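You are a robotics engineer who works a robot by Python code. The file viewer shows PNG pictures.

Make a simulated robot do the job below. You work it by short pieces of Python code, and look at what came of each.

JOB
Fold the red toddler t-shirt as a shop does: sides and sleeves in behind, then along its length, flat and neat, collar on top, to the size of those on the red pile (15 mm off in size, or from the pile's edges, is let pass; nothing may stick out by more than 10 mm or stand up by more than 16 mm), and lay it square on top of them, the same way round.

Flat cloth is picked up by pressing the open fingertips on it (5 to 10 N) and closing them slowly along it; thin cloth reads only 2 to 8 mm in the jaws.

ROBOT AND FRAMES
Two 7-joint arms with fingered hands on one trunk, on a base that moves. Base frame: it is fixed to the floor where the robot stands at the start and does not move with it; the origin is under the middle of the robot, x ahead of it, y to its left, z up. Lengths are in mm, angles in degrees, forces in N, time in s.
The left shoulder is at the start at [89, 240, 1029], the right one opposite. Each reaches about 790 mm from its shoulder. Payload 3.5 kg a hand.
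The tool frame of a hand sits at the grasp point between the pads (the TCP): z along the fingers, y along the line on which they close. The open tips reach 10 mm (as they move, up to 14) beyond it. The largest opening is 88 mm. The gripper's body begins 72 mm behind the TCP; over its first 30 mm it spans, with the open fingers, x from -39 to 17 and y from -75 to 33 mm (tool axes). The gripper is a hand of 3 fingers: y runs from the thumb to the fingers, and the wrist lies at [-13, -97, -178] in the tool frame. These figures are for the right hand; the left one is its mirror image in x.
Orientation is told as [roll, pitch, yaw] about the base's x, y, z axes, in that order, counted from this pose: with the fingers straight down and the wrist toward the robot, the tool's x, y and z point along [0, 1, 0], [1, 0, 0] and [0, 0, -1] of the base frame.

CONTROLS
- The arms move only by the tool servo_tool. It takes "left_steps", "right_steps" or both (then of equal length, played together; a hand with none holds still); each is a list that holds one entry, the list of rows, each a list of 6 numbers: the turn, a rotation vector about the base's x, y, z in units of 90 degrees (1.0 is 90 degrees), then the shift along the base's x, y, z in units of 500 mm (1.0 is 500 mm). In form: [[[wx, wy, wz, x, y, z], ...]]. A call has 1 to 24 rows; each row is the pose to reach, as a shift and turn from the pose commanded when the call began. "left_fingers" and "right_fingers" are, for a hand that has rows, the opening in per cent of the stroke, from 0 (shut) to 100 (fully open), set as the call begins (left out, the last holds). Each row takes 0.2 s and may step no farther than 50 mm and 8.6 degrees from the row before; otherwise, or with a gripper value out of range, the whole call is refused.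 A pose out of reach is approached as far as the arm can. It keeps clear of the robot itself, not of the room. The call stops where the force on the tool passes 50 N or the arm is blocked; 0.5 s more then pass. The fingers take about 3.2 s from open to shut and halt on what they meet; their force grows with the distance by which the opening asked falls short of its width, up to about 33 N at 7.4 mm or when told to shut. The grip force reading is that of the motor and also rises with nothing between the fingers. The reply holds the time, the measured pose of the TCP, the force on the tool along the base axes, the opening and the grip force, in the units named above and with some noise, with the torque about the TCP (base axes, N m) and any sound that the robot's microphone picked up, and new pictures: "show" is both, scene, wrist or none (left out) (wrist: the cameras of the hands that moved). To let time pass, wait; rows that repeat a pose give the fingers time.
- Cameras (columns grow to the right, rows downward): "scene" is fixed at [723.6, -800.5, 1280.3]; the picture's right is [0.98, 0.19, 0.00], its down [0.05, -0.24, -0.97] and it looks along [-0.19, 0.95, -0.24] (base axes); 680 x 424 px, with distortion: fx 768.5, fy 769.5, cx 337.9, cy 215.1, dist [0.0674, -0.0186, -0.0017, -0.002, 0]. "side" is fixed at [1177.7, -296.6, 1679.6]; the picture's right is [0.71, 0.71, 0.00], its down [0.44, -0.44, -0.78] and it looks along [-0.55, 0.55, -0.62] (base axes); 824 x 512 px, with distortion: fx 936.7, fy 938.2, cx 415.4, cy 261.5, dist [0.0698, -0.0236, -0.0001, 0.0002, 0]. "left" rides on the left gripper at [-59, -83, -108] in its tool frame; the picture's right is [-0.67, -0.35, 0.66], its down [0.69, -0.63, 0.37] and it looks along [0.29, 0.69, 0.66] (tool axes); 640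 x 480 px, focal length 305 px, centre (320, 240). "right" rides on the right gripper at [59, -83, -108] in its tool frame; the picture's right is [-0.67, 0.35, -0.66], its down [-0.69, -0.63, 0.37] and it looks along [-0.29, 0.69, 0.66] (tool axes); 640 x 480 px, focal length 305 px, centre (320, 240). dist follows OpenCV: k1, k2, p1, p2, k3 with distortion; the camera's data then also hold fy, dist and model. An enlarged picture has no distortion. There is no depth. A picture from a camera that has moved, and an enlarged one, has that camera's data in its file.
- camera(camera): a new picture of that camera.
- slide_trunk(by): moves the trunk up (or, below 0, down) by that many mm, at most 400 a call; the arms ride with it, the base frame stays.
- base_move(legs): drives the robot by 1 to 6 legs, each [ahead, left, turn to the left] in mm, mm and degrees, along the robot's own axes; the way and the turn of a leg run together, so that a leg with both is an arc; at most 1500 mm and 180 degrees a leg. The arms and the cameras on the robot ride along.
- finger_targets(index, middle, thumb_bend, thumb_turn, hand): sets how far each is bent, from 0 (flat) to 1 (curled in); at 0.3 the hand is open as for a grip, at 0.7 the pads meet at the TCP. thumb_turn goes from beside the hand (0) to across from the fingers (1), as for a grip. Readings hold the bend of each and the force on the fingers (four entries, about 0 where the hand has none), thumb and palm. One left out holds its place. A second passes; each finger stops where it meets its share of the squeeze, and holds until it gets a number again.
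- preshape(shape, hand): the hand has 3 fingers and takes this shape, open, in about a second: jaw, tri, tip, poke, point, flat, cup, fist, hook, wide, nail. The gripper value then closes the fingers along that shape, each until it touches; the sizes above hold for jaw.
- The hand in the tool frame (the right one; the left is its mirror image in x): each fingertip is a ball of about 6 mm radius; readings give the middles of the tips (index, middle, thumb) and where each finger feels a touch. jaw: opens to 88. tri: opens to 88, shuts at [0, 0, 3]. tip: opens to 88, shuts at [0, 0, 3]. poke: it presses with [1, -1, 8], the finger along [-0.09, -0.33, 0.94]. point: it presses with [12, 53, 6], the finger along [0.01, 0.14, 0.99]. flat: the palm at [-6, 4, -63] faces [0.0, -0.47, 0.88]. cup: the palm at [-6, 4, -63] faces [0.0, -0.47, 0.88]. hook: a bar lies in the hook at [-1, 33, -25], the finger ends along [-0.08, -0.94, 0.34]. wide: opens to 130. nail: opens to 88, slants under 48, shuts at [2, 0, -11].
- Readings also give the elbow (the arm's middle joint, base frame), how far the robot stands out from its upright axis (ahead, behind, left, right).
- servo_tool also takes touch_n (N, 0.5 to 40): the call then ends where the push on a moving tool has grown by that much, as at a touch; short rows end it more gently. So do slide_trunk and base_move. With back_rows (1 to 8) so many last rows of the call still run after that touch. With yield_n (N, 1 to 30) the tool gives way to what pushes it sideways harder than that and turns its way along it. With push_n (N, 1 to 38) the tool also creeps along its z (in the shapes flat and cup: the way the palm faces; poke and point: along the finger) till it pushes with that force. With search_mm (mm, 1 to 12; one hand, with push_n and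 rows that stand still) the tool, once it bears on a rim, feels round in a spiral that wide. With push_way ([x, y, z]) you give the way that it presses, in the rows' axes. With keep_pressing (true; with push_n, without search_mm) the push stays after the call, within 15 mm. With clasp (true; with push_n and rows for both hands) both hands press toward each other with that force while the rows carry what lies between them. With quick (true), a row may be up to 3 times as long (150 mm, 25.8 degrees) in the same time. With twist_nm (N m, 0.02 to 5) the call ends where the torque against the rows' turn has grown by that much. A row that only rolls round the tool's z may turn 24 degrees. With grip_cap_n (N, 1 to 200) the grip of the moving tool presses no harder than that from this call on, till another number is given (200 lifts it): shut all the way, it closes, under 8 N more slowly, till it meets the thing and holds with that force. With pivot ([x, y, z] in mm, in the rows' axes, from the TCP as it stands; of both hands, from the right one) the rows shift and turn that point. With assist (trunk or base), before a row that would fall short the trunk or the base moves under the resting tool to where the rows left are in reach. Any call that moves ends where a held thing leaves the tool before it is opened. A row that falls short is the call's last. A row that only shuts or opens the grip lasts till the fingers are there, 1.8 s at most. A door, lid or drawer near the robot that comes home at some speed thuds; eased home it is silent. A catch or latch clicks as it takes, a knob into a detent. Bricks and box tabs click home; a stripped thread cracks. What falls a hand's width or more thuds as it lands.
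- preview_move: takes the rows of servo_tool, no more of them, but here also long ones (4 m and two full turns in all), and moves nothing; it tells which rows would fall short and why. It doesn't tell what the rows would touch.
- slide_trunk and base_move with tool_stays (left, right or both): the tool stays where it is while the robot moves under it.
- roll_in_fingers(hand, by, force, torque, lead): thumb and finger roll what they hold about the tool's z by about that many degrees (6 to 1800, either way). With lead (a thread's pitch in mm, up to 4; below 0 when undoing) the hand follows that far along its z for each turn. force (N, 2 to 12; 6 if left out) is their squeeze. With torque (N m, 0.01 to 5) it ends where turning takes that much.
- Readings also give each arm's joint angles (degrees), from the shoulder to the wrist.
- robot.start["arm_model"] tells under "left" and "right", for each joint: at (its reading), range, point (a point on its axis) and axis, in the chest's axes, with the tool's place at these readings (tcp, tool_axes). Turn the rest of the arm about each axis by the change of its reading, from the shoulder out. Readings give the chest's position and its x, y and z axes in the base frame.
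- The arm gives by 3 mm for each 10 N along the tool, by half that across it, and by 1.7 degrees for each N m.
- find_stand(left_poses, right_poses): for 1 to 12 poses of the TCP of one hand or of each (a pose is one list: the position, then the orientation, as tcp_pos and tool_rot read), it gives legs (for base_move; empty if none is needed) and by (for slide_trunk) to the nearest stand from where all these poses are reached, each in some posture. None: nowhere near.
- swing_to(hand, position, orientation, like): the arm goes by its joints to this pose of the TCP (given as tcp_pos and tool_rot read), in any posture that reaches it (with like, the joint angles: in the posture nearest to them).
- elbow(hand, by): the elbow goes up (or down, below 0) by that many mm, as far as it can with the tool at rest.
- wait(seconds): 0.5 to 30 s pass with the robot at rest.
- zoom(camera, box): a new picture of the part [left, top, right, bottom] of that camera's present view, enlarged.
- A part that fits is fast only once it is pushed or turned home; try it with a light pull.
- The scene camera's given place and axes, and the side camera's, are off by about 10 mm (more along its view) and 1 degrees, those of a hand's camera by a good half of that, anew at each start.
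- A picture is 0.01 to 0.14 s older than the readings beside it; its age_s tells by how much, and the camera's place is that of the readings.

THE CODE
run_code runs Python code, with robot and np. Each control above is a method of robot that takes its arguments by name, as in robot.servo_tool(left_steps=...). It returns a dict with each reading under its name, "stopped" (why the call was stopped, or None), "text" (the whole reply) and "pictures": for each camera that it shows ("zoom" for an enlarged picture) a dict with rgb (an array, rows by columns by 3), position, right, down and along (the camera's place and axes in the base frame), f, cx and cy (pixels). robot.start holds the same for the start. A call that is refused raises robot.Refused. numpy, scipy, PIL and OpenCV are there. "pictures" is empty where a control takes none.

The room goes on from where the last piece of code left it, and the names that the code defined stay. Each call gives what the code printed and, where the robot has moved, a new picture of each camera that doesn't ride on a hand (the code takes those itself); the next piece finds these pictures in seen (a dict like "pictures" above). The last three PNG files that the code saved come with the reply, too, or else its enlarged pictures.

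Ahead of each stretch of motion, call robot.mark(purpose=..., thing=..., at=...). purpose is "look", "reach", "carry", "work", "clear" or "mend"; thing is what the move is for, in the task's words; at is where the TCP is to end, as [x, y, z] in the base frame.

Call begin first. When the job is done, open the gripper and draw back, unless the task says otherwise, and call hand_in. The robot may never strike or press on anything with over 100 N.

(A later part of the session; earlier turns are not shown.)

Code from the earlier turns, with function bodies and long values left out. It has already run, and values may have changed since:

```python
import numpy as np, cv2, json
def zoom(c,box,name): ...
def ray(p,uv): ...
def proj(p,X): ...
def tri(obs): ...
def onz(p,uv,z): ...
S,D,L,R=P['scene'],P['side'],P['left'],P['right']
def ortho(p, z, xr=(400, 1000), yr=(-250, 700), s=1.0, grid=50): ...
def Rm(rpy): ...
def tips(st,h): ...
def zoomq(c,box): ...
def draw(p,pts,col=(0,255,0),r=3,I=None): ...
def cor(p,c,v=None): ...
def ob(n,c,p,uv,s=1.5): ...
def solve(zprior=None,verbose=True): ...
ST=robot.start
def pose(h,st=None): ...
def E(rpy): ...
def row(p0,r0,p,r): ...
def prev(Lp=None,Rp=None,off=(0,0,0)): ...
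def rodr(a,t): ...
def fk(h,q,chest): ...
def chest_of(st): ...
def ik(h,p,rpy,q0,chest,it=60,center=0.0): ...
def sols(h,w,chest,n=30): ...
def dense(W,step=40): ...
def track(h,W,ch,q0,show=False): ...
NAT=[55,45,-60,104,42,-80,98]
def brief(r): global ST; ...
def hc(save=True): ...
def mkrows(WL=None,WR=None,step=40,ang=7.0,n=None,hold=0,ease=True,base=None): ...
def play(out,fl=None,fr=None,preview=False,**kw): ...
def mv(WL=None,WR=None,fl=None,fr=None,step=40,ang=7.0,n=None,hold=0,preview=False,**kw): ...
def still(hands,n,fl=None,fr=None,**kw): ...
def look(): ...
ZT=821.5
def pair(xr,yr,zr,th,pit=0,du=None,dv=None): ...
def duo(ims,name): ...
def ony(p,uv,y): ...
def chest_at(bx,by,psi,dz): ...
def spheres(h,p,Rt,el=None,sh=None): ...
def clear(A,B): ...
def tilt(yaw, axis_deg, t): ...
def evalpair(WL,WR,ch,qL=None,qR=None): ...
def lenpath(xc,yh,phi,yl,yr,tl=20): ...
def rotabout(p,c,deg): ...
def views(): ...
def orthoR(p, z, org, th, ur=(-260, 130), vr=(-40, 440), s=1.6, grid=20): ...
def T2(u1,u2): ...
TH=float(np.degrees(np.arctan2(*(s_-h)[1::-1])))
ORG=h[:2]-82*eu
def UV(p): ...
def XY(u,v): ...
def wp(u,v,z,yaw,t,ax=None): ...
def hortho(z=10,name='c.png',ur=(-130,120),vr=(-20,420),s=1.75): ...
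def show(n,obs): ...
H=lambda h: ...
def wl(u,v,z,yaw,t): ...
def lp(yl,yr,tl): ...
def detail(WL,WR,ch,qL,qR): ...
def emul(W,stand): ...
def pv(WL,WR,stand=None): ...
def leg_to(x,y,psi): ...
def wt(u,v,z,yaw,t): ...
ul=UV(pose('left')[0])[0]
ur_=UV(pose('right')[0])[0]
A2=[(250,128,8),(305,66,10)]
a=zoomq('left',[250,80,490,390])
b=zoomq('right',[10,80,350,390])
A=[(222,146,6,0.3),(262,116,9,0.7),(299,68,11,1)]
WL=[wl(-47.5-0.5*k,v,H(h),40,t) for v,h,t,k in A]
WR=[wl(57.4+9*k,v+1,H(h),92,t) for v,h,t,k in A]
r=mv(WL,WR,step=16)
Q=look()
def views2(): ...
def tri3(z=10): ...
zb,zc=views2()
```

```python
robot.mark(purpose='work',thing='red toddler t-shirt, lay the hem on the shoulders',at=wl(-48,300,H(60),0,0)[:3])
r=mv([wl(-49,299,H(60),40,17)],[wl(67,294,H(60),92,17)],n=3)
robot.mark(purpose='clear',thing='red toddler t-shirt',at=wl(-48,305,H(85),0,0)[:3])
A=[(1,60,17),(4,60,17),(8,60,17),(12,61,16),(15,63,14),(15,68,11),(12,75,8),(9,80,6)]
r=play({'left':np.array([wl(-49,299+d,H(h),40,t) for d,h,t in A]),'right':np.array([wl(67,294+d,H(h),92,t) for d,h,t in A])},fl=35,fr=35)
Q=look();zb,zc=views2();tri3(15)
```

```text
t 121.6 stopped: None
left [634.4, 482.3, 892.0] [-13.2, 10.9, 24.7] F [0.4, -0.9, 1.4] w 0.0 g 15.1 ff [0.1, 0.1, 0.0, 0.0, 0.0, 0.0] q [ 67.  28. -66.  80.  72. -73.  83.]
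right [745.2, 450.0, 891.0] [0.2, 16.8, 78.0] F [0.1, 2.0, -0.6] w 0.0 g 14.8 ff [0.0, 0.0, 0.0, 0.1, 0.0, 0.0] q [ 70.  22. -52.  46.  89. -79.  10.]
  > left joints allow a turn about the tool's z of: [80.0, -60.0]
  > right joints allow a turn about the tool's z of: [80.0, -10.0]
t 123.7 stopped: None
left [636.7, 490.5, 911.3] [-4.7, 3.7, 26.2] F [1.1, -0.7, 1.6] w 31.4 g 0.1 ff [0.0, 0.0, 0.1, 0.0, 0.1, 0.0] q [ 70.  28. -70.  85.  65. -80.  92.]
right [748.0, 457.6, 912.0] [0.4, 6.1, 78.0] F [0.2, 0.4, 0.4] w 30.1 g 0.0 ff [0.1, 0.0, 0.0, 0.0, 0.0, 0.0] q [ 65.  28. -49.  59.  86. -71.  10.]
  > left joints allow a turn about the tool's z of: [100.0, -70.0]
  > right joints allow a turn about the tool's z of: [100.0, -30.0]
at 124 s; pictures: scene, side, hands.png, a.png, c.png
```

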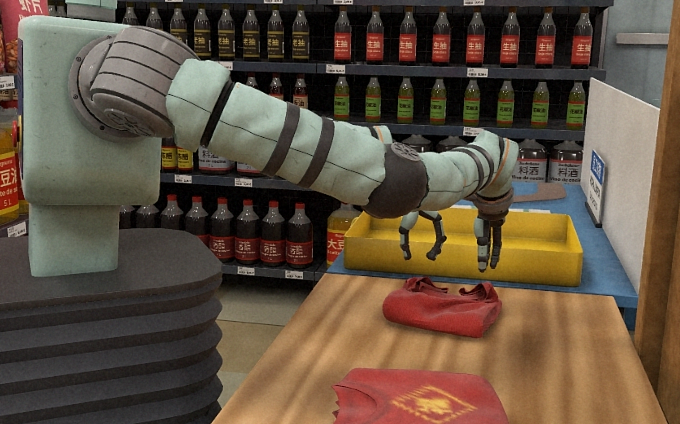

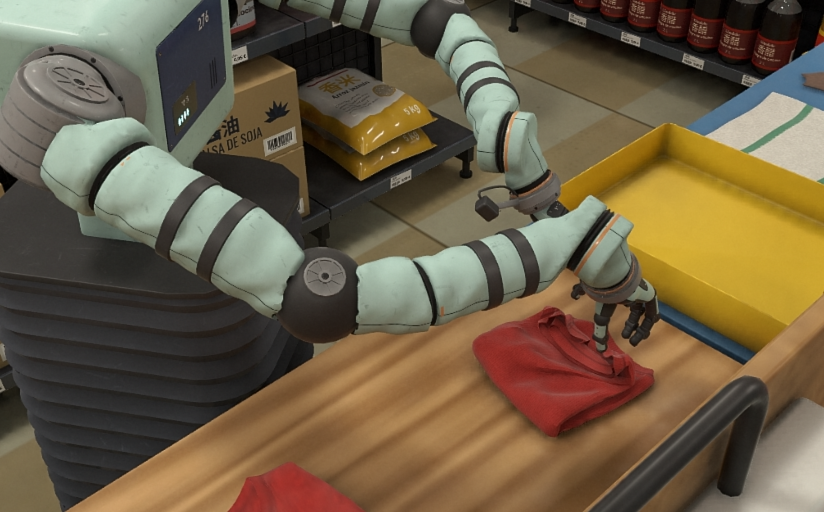

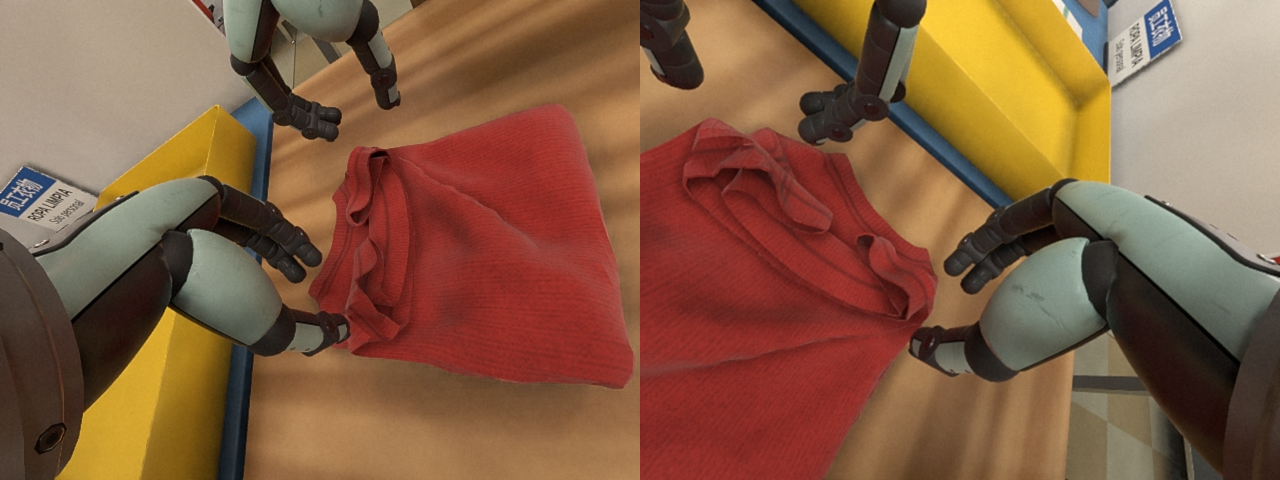

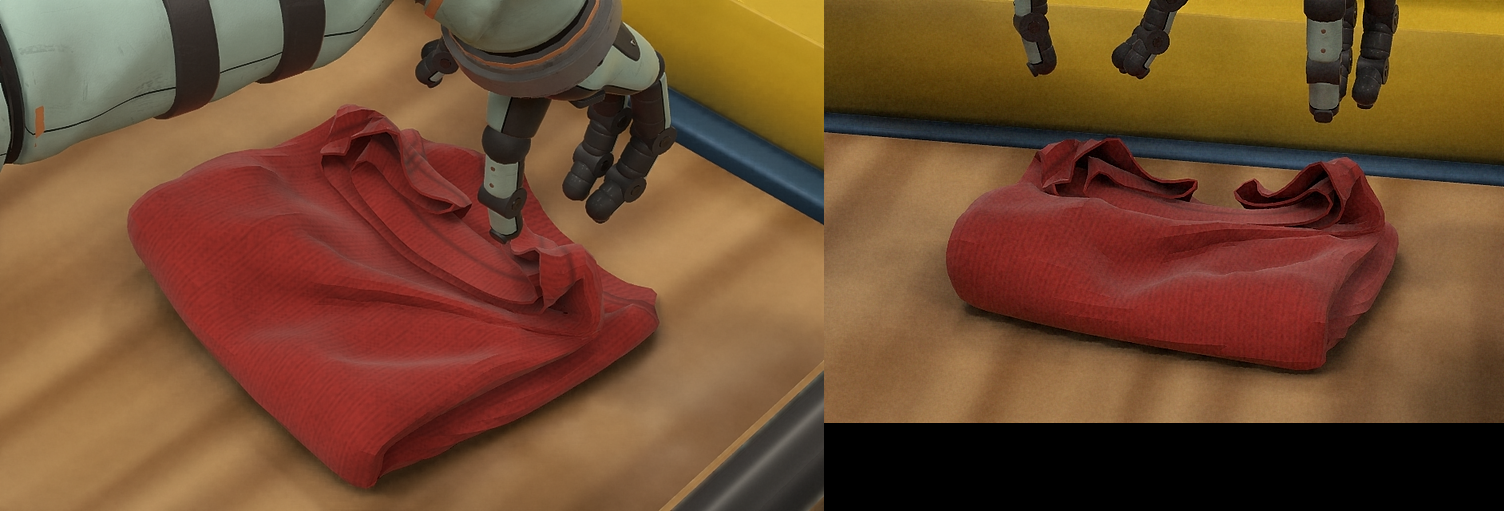

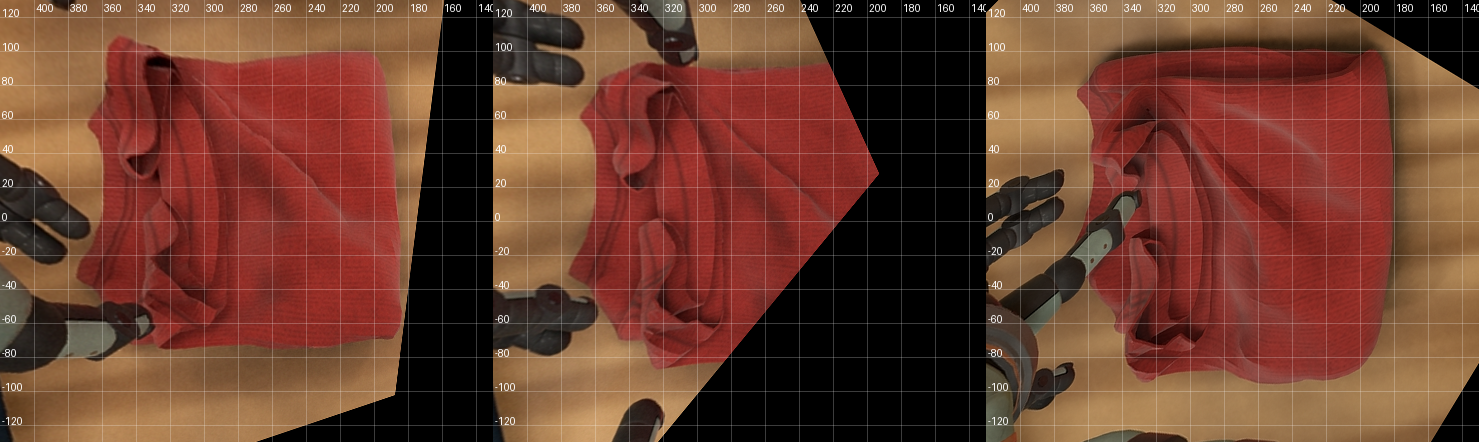

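```python
from scipy.ndimage import uniform_filter, gaussian_filter, median_filter
def warpUV(p,z,ur,vr,s,org=None,th=None):
    org=ORG if org is None else org;th=TH if th is None else th
    e_v=np.array([np.cos(np.radians(th)),np.sin(np.radians(th))]);e_u=np.array([e_v[1],-e_v[0]])
    U,V=np.meshgrid(np.arange(ur[1],ur[0],-1/s),np.arange(vr[1],vr[0],-1/s),indexing='ij')
    X=np.stack([org[0]+U*e_u[0]+V*e_v[0],org[1]+U*e_u[1]+V*e_v[1],np.zeros_like(U)+z],-1)
    uv=proj(p,X).astype(np.float32)
    if 'g' not in p: p['g']=np.log(gaussian_filter(p['rgb'][...,0].astype(np.float32),0.8)+8)
    return cv2.remap(p['g'],uv[...,0],uv[...,1],cv2.INTER_LINEAR,borderValue=np.nan)
def sweep(ps,ur,vr,z0,hs,s=2,win=25,org=None,th=None):
    Cs=[]
    for h in hs:
        ims=[]
        for p in ps:
            g=warpUV(p,z0+h,ur,vr,s,org,th);m=np.isfinite(g);g=np.where(m,g,0);g=gaussian_filter(g,1.0)-gaussian_filter(g,6);ims.append((g,uniform_filter(m.astype(float),win+12)>0.99))
        num=0;den=0
        for i in range(len(ims)):
            for j in range(i):
                a,ma=ims[i];b,mb=ims[j]
                n=uniform_filter(a*b,win)/np.sqrt(np.maximum(uniform_filter(a*a,win)*uniform_filter(b*b,win),1e-12))
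                num=num+n*(ma&mb);den=den+(ma&mb)
        Cs.append(num/np.maximum(den,1))
    Cs=gaussian_filter(np.array(Cs),(0.7,3,3));return np.array(hs)[Cs.argmax(0)],Cs.max(0)
a=zoomq('left',[300,90,640,400]);b=zoomq('right',[0,100,330,420]);duo([a['rgb'],b['rgb']],'a.png');a=cor(a,'left');b=cor(b,'right')
Hm,Cm=sweep([a,b,zb],(-90,110),(170,390),ZT,np.arange(0,56,1.5))
print('v   ',list(range(380,170,-15)))
for u in range(90,-80,-15): print('u%4d'%u,' '.join('%4d'%Hm[(110-u)*2,(390-v)*2] if Cm[(110-u)*2,(390-v)*2]>0.3 else '   .' for v in range(380,170,-15)))
```

```text
v    [380, 365, 350, 335, 320, 305, 290, 275, 260, 245, 230, 215, 200, 185]
u  90    .    9    .    .    .    .    .   40   43   22   24   24    0    .
u  75   37    4    9    .   52    .   27    .    .    .    .    .    .    6
u  60    0    1    .    .   51   28   28   28    .    .    .    .    .    6
u  45    0   27    .   34   36   27   25   31   31    .    .    .    .    6
u  30    0    .    .   33   33   24    0   55   34   33    .   52    .    6
u  15    .    6   19    .   27   22   22   13   15   39   34    .    .    7
u   0    .    .    9    .   31   22   21   31   34   39    .    .    .    .
u -15    .    .    .   25   30   36   21   19    .    .    .    .    .    .
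u -30   46    .    7   22   43   51   21   19   33    .    .    .    .    .
u -45    .    .    .   43    .   48    .   22   31   43    .    .    .    .
u -60    .   22    .    .   12   45   33    .   51    .    .   49    .    .
u -75   52   46   49   40    .    3   48   31    .    .    .    .    .    .
at 124 s; pictures: a.png
```

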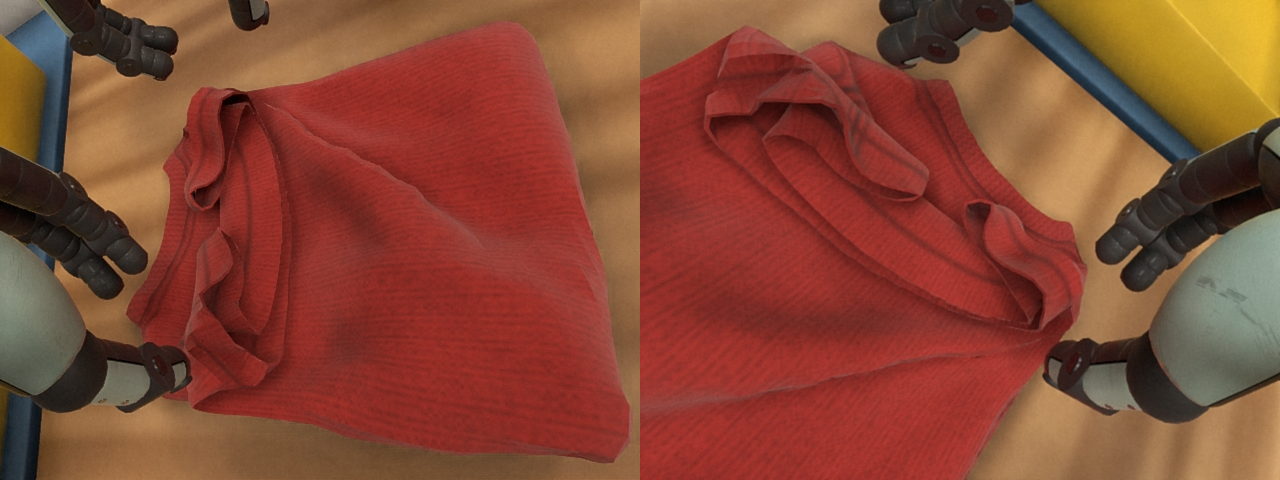

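```python
WL=[wl(-46,288,H(60),38,4),wl(-43,283,H(30),36,3),wl(-45,302,H(26),36,3),wl(-49,330,H(25),36,3),wl(-53,360,H(17),36,2)]
WR=[wl(60,288,H(60),94,4),wl(56,285,H(31),96,3),wl(58,303,H(27),96,3),wl(62,331,H(26),96,2),wl(66,361,H(18),96,0)]
pv(WL,WR);o=evalpair(WL,WR,chest_of(ST),ST['left_joint angles'],ST['right_joint angles']);print(o)
if o[0]<2 and o[2]>12:
    robot.mark(purpose='work',thing='red toddler t-shirt, smooth the hem flat',at=WL[-1][:3])
    r=mv(WL,WR,fl=9,fr=9,step=11)
    Q=look();zb,zc=views2();tri3(15)
```

```text
['right hand would fall short: row 5 (row 5: the arm is stretched; short by 10.0 mm and 1.0 degrees; the last pose is in reach with the trunk moved by -100.0 mm; with assist the robot looks for a place from which the rows are in reach)']
(12, 1, 30)
at 124 s; pictures: scene, side
```

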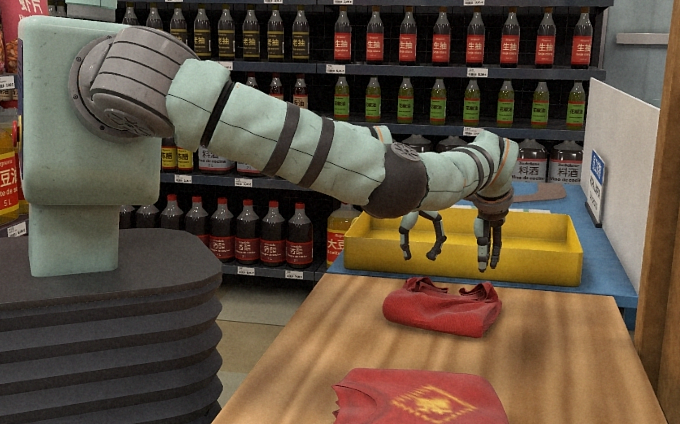

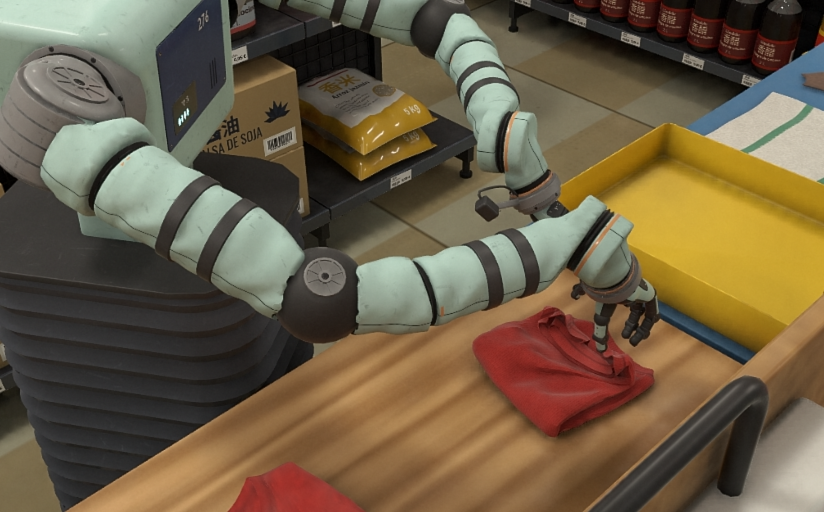

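```python
WR=[wl(60,288,H(60),94,3),wl(56,285,H(31),94,0),wl(58,303,H(27),94,-2),wl(62,331,H(26),92,-7),wl(66,358,H(18),90,-12)]
pv(WL,WR);o=evalpair(WL,WR,chest_of(ST),ST['left_joint angles'],ST['right_joint angles']);print(o)
if o[0]<2 and o[2]>12:
    robot.mark(purpose='work',thing='red toddler t-shirt, smooth the hem flat',at=WL[-1][:3])
    r=mv(WL,WR,fl=9,fr=9,step=11)
    Q=look();zb,zc=views2();tri3(15)
```

```text
['every row is in reach']
(0, 38, 26)
t 127.3 stopped: None
left [644.0, 543.2, 848.9] [-1.5, 1.5, 22.1] F [-0.6, -1.4, 1.4] w 8.6 g 0.0 ff [0.0, 0.1, 0.0, 0.0, 0.0, 0.0] q [ 66.  28. -72.  73.  56. -64.  77.]
right [760.6, 512.7, 848.6] [0.1, -11.9, 76.2] F [-0.7, -0.5, 1.2] w 8.6 g 0.0 ff [0.0, 0.1, 0.1, 0.1, 0.1, 0.0] q [ 60.  17. -43.  42.  80. -40. -17.]
  > left joints allow a turn about the tool's z of: [70.0, -70.0]
  > right joints allow a turn about the tool's z of: [0.0, -10.0]
at 127 s; pictures: scene, side, hands.png, a.png, c.png
```

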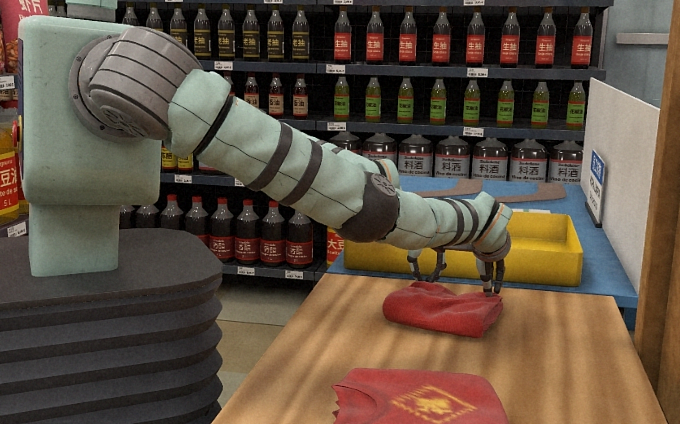

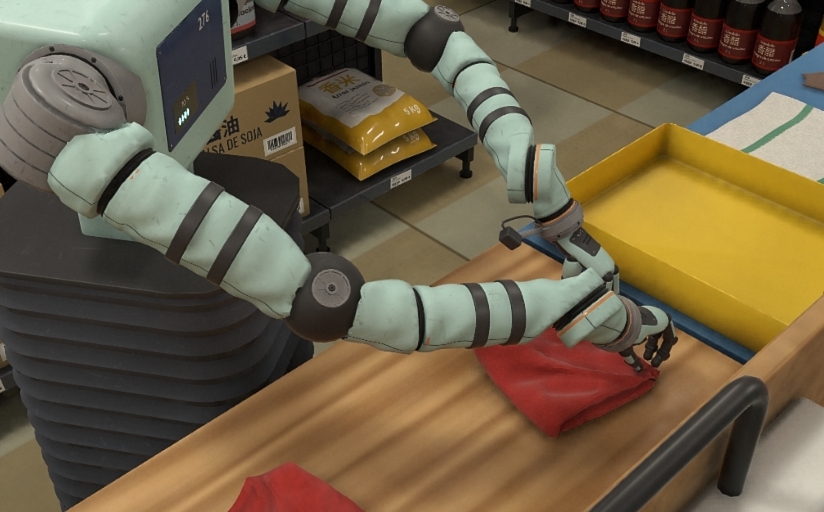

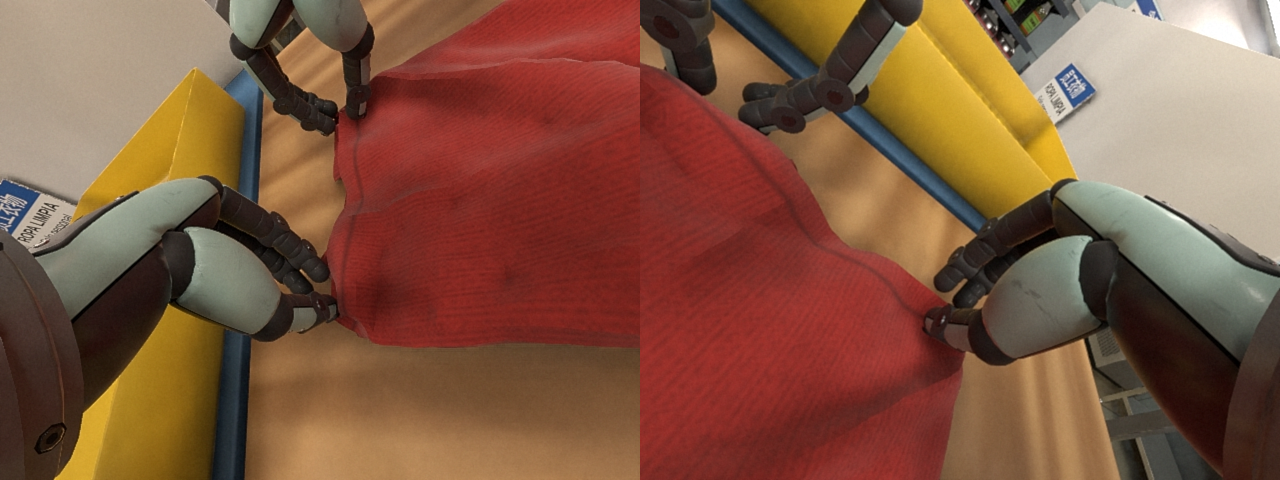

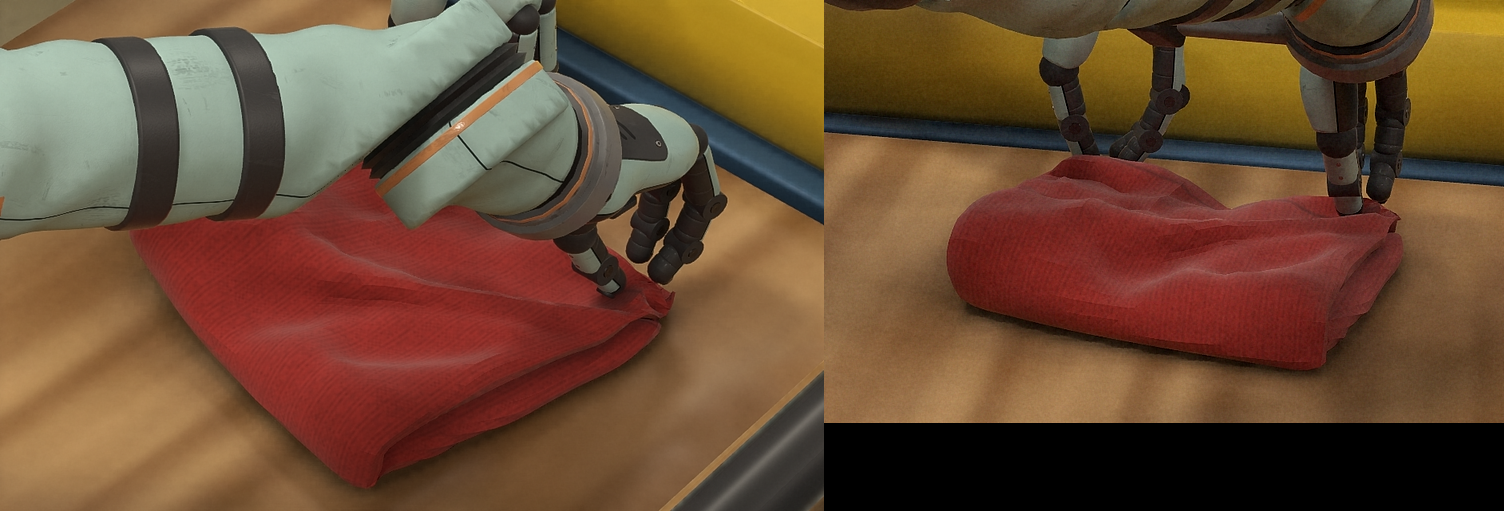

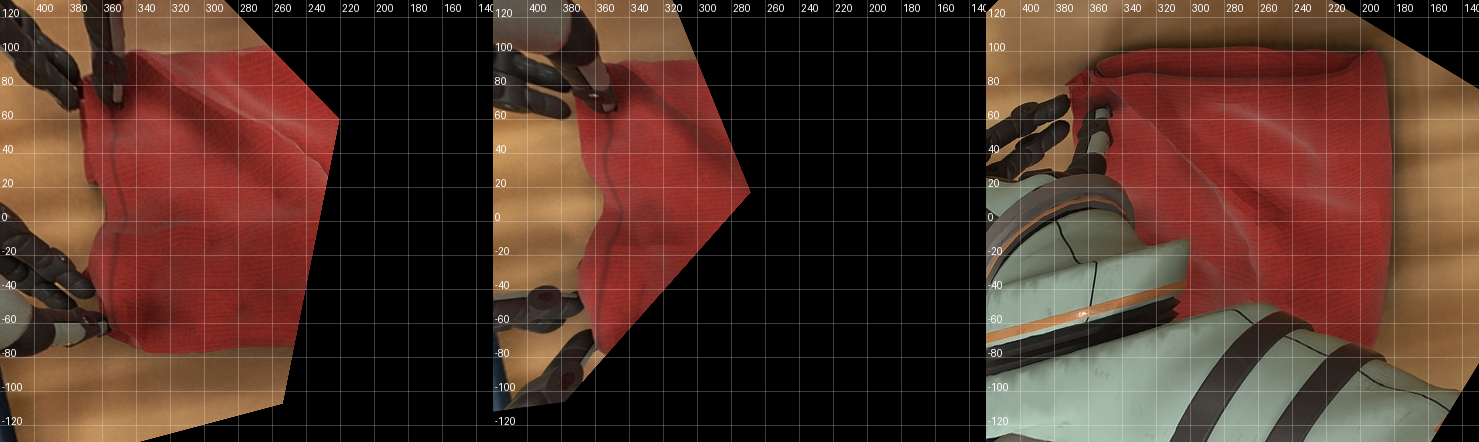

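```python
WL=[wl(-53,357,H(38),36,2),wl(-52,335,H(38),36,0),wl(-52,331,H(18),36,0),wl(-52,339,H(11),36,0),wl(-52,342,H(7),36,0)]
WR=[wl(66,355,H(36),90,-10),wl(68,335,H(36),92,-6),wl(68,332,H(18),92,-5),wl(68,340,H(11),92,-5),wl(68,343,H(7),92,-5)]
pv(WL,WR);o=evalpair(WL,WR,chest_of(ST),ST['left_joint angles'],ST['right_joint angles']);print(o)
if o[0]<2 and o[2]>12:
    robot.mark(purpose='work',thing='red toddler t-shirt, press the hem corners flat',at=WL[-1][:3])
    r=mv(WL,WR,step=9)
    r=still(['left','right'],5,push_n=7)
    robot.mark(purpose='reach',thing='red toddler t-shirt, folded edge',at=wl(-50,180,H(10),0,0)[:3])
    WL=[wl(-52,342,H(25),36,0),wl(-52,300,H(72),44,0),wl(-52,235,H(85),52,-6)]
    WR=[wl(68,343,H(25),92,-5),wl(70,300,H(72),98,-4),wl(72,235,H(85),104,-8)]
    print(evalpair(WL,WR,chest_of(ST),ST['left_joint angles'],ST['right_joint angles']))
    r=mv(WL,WR,fl=22,fr=22,step=26)
    Q=look();zb,zc=views2();tri3(15)
```

```text
['every row is in reach']
(0, 34, 43)
t 130.0 stopped: None
left [641.9, 524.7, 838.3] [-0.2, -0.4, 22.1] F [0.5, -0.7, 1.7] w 8.6 g 0.0 ff [0.0, 0.0, 0.1, 0.1, 0.1, 0.0] q [ 65.  26. -74.  74.  51. -65.  82.]
right [757.5, 496.2, 839.4] [0.0, -5.2, 77.9] F [0.7, -0.5, 0.8] w 8.6 g 0.1 ff [0.1, 0.1, 0.0, 0.0, 0.0, 0.0] q [ 61.  17. -44.  40.  81. -48. -15.]
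  > left joints allow a turn about the tool's z of: [30.0, -70.0]
  > right joints allow a turn about the tool's z of: [80.0, -10.0]
t 131.5 stopped: None
left [641.9, 524.7, 836.3] [-0.2, -0.4, 22.1] F [0.1, 0.3, 4.8] w 10.9 g 7.4 ff [0.0, 0.0, 0.0, 0.0, 0.0, 0.0] q [ 65.  25. -74.  74.  51. -64.  82.]
right [757.7, 496.8, 837.4] [0.0, -5.2, 77.9] F [0.1, -1.2, 5.1] w 9.0 g 0.0 ff [0.0, 0.1, 0.0, 0.0, 0.0, 0.0] q [ 62.  16. -43.  38.  82. -47. -17.]
  > left joints allow a turn about the tool's z of: [30.0, -70.0]
  > right joints allow a turn about the tool's z of: [0.0, 0.0]
(0, 38, 38)
t 133.9 stopped: None
left [616.6, 420.5, 914.7] [3.9, -4.6, 37.5] F [1.3, 0.9, 1.0] w 18.2 g 0.1 ff [0.0, 0.1, 0.0, 0.1, 0.0, 0.0] q [  70.   16.  -73.   90.   61. -112.  125.]
right [736.0, 390.0, 914.4] [-2.0, -7.7, 90.1] F [0.2, 0.2, 0.3] w 18.2 g 0.1 ff [0.0, 0.1, 0.0, 0.0, 0.0, 0.0] q [ 48.  41. -39.  82.  90. -62.  -9.]
  > left joints allow a turn about the tool's z of: [150.0, -50.0]
  > right joints allow a turn about the tool's z of: [90.0, -70.0]
at 134 s; pictures: scene, side, hands.png, a.png, c.png
```

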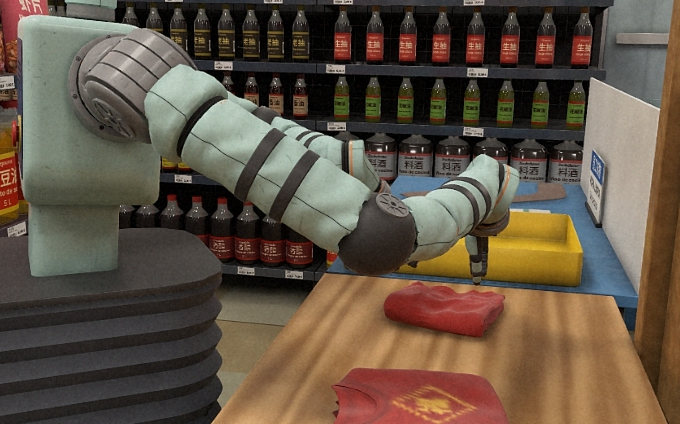

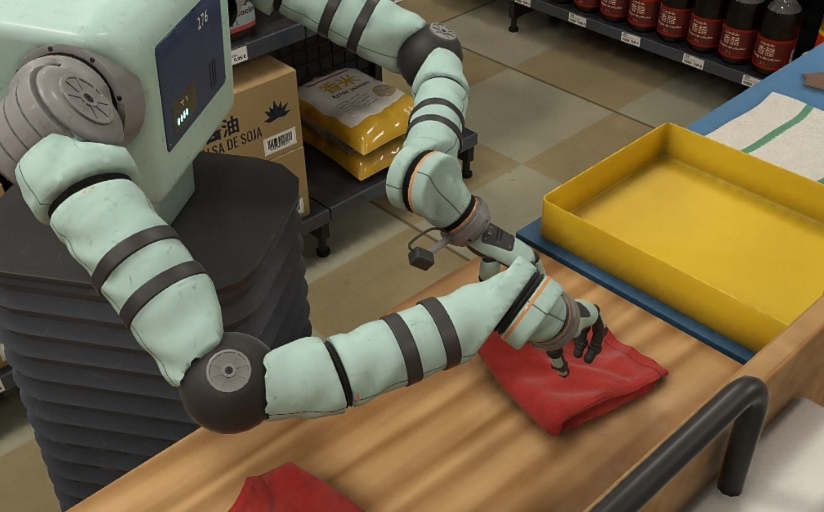

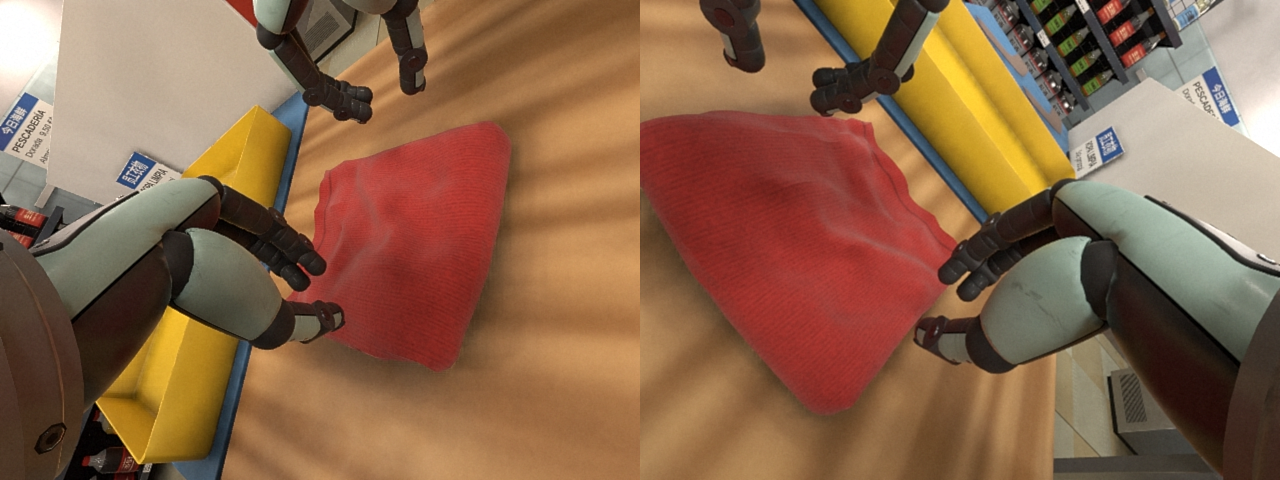

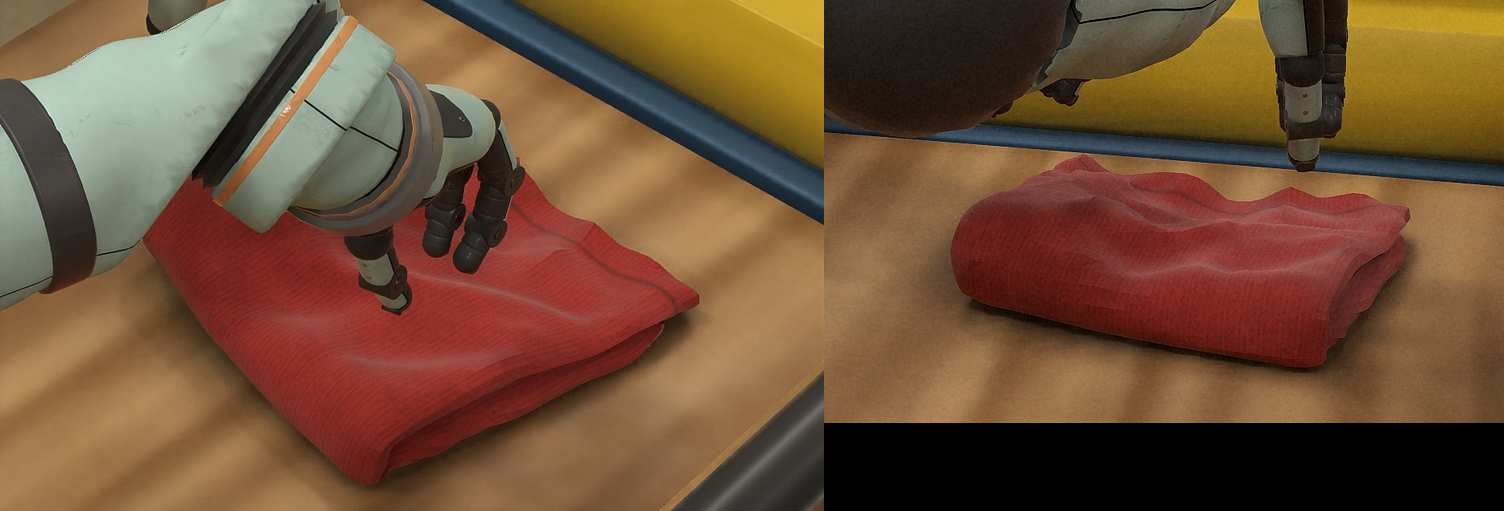

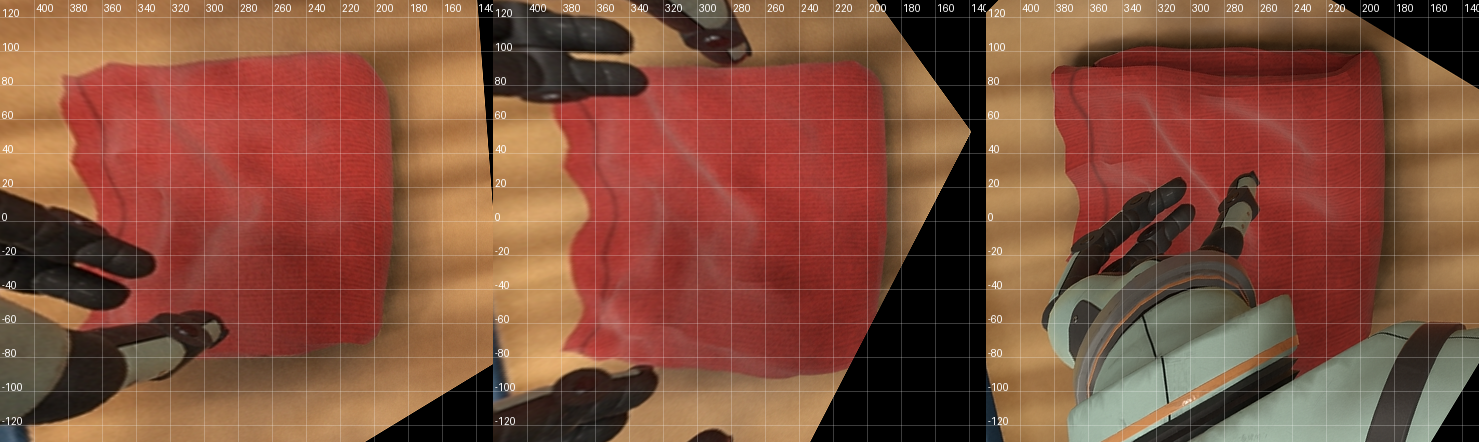

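```python
cR0=cor(R,'right')
print('table right corner',onz(cR0,(343,468),ZT).round(),'leg foot',onz(cR0,(148,415),0).round(),'leg2',onz(cR0,(165,432),0).round(), 'front edge',onz(cR0,(0,203),ZT).round(),onz(cR0,(240,395),ZT).round())
PA=8.0;pa=np.array([np.cos(np.radians(PA)),np.sin(np.radians(PA))]);pb=np.array([pa[1],-pa[0]]);PO=np.array([575.,-9.])+0*pb
def pp(u,v,z,yaw,t): return list(PO+u*pb+v*pa)+[z]+tilt(PA+yaw,PA,t)
YL,YR=66,110
def wk(u,v,z,yaw,t): return wp(u,v,z,yaw,t,ax=TH)
WL=[wk(-47.5,192,870,YL,-25),wk(-47.5,192,836,YL,-25),wk(-47.5,215,900,YL,-18),wk(-47.5,260,1000,YL,-5),wk(-47.5,270,1060,YL,0)]
WR=[wk(72.5,192,870,YR,-25),wk(72.5,192,836,YR,-25),wk(72.5,215,900,YR,-18),wk(72.5,260,1000,YR,-5),wk(72.5,270,1060,YR,0)]
detail(WL,WR,chest_of(ST),ST['left_joint angles'],ST['right_joint angles']);pv(WL,WR)
print('placing')
for stand in [(215,-20,8),(215,30,0),(215,60,-5)]:
    WL2=[pp(-60,10,1105,YL-90,0),pp(-60,110,1000,YL-90,18),pp(-60,195,895,YL-90,35)]
    WR2=[pp(60,10,1105,YR-90,0),pp(60,110,1000,YR-90,18),pp(60,195,895,YR-90,35)]
    print(stand);detail(WL2,WR2,chest_at(*stand,181),NAT,NAT)
```

```text
table right corner [ 423. -265.  822.] leg foot [ 459. -224.    0.] leg2 [ 446. -300.    0.] front edge [427. 186. 822.] [419. -93. 822.]
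[610. 378. 870.] [  61.   -5.  -78.   70.   47. -135.  146.] 0 18 [ 292.  139. -148.] | [ 30.  41. -30.  84. 102. -46. -47.] 0 60 | 19
[610. 378. 836.] [  60.   -7.  -82.   64.   42. -127.  145.] 0 16 [ 284.  132. -156.] | [ 29.  37. -29.  78. 104. -46. -55.] 0 60 | 19
[615. 401. 900.] [  63.    2.  -72.   79.   53. -134.  143.] 0 25 [ 311.  168. -134.] | [ 40.  43. -36.  84.  97. -52. -31.] 0 60 | 19
[ 626.  444. 1000.] [  71.   12.  -57.   88.   74. -138.  138.] 0 26 [342. 212. -78.] | [ 63.  42. -44.  76. 104. -72.  -8.] 0 60 | 19
[ 629.  454. 1060.] [  81.   19.  -57.   88.   90. -136.  139.] 0 28 [357. 228. -15.] | [ 73.  41. -46.  70. 112. -83.  -1.] 0 52 | 19
['every row is in reach']
placing
(215, -20, 8)
[ 577.   52. 1105.] [  80.   43.  -54.  132.   99. -117.  114.] 0 12 [336. 347.  21.] | [  75.   59.  -50.  140.  100. -111.  109.] 0 4 | 19
[ 676.   66. 1000.] [  66.   33.  -50.   98.   94. -105.   80.] 0 46 [333. 322. -68.] | [  64.   45.  -50.  105.   97. -102.   78.] 0 39 | 19
[760.  78. 895.] [ 73.  10. -46.  33.  96. -94.  38.] 0 31 [345. 199. -65.] | [ 68.  23. -50.  48. 101. -97.  44.] 0 46 | 19
(215, 30, 0)
[ 577.   52. 1105.] [  82.   40.  -55.  133.  104. -128.  130.] 0 11 [342. 333.  24.] | [  74.   61.  -50.  137.   97. -101.   94.] 0 7 | 19
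[ 676.   66. 1000.] [  61.   32.  -45.  102.   92. -114.   91.] 0 42 [324. 327. -91.] | [ 68.  44. -55. 100.  99. -95.  67.] 0 44 | 19
[760.  78. 895.] [  65.   16.  -40.   50.   91. -100.   53.] 0 39 [336. 244. -97.] | [ 75.  15. -56.  33. 105. -94.  31.] 0 31 | 19
(215, 60, -5)
[ 577.   52. 1105.] [  83.   39.  -56.  133.  108. -133.  139.] 0 11 [344. 326.  27.] | [ 75.  62. -51. 134.  97. -94.  84.] 0 10 | 19
[ 676.   66. 1000.] [  58.   31.  -42.  105.   92. -120.   97.] 0 39 [ 318.  328. -105.] | [ 71.  43. -58.  96. 100. -92.  60.] 0 48 | 19
[760.  78. 895.] [  61.   18.  -35.   56.   88. -104.   59.] 0 41 [ 328.  262. -114.] | [ 82.   5. -59.  10. 111. -91.  15.] 4 8 | 19
at 134 s; pictures: scene, side
```

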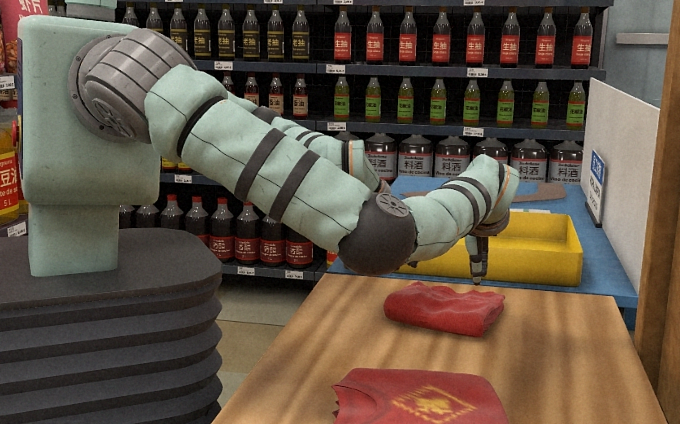

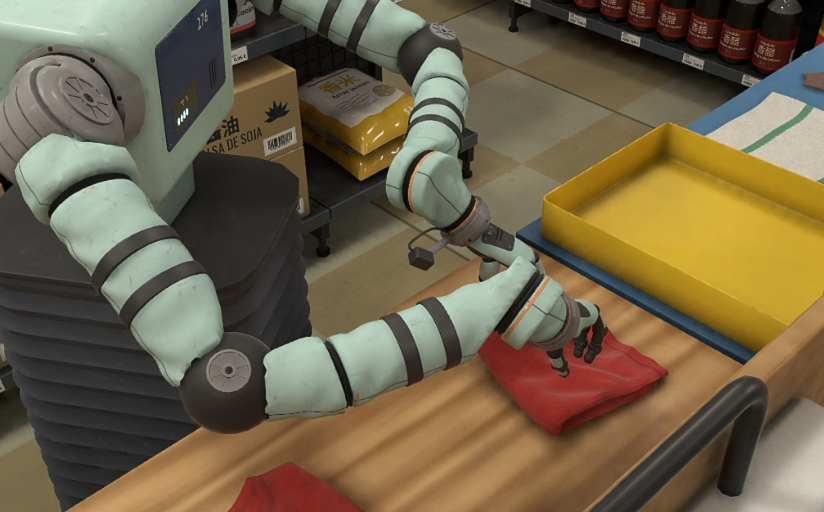

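```python
def campose(h,p,rpy):
    sg=np.array([1 if h=='right' else -1,1,1]);Rt=Rm(rpy);P0=robot.start['pictures'][h];R00=Rm(robot.start[h+'_tool_rot']);p0=np.array(robot.start[h+'_tcp_pos'])
    q={k:Rt@R00.T@P0[k] for k in('right','down','along')};q['position']=np.array(p)+Rt@R00.T@(P0['position']-p0);q.update(f=305.,cx=320.,cy=240.);return cor(q,h)
cl=campose('left',[481.8,517.7,1158.2],[0.3,13.9,-0.2]);cr=campose('right',[482,179,1198.4],[-0.3,14,-0.2])
for z in (50,200,300):
    print(z,[ (onz(cl,u,z)[:2]-[133,303]).round() for u in [(640,272),(575,305),(552,330),(538,342),(555,365),(640,455)]],[(onz(cr,u,z)[:2]-[133,303]).round() for u in [(0,288),(75,328),(105,355),(118,365),(100,400),(60,445)]])
```

```text
50 [array([ 208., -151.]), array([230.,  32.]), array([209., 132.]), array([203., 188.]), array([130., 200.]), array([-130.,  204.])] [array([201., 205.]), array([224., -18.]), array([ 209., -143.]), array([ 207., -196.]), array([ 105., -230.]), array([ -31., -232.])]
200 [array([ 217., -115.]), array([237.,  46.]), array([218., 134.]), array([213., 183.]), array([149., 194.]), array([-80., 197.])] [array([212., 173.]), array([232., -24.]), array([ 220., -134.]), array([ 217., -181.]), array([ 128., -210.]), array([   8., -212.])]
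300 [array([224., -90.]), array([241.,  56.]), array([225., 136.]), array([220., 180.]), array([161., 190.]), array([-46., 193.])] [array([219., 152.]), array([238., -28.]), array([ 226., -128.]), array([ 224., -171.]), array([ 143., -198.]), array([  33., -199.])]
at 134 s; pictures: none, as the robot has not moved
```

```python
WL=[wk(-48,203,895,62,-19),wk(-47.5,193,872,YL,-25),wk(-47.5,193,838.5,YL,-25)]
WR=[wk(72.5,202,895,108,-20),wk(72.5,192,872,YR,-25),wk(72.5,192,838.5,YR,-25)]
out=mkrows(WL,WR,step=12,ang=5);print(evalpair(out['left'],out['right'],chest_of(ST),ST['left_joint angles'],ST['right_joint angles']))
Sr=spheres('right',np.array(WR[-1][:3]),Rm(WR[-1][3:]));print('lowest',(Sr[:,2]-Sr[:,3]).round()[[0,11,15,19,23]],Sr[[15,19,23],:3].round())
robot.mark(purpose='reach',thing='red toddler t-shirt, folded edge',at=WL[-1][:3])
r=play(out,fl=28,fr=28)
print(r['left_fingertips'],r['right_fingertips'])
Q=look();zb,zc=views2()
```

```text
(0, 16, 18)
lowest [825. 865. 899. 915. 871.] [[734. 236. 937.]
 [733. 189. 963.]
 [665. 216. 898.]]
t 136.4 stopped: None
left [610.1, 379.9, 838.6] [10.9, -22.7, 49.7] F [0.8, 0.4, 2.9] w 23.4 g 0.2 ff [0.1, 0.0, 0.0, 0.0, 0.1, 0.0] q [  66.   -6.  -88.   65.   53. -128.  151.]
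right [726.1, 349.6, 838.7] [-9.0, -23.3, 97.8] F [1.2, 0.4, 3.5] w 22.1 g 0.1 ff [0.0, 0.0, 0.1, 0.0, 1.3, 0.1] q [ 28.  37. -28.  80. 102. -47. -53.]
  > left joints allow a turn about the tool's z of: [100.0, -20.0]
  > right joints allow a turn about the tool's z of: [60.0, -360.0]
[[-5.4, 17.8, 2.3], [9.6, 18.1, 4.5], [-0.5, -18.5, 2.3]] [[5.4, 17.8, 3.8], [-9.3, 18.2, 4.6], [-0.4, -18.2, 2.5]]
at 136 s; pictures: scene, side, tips.png, hands.png, a.png
```

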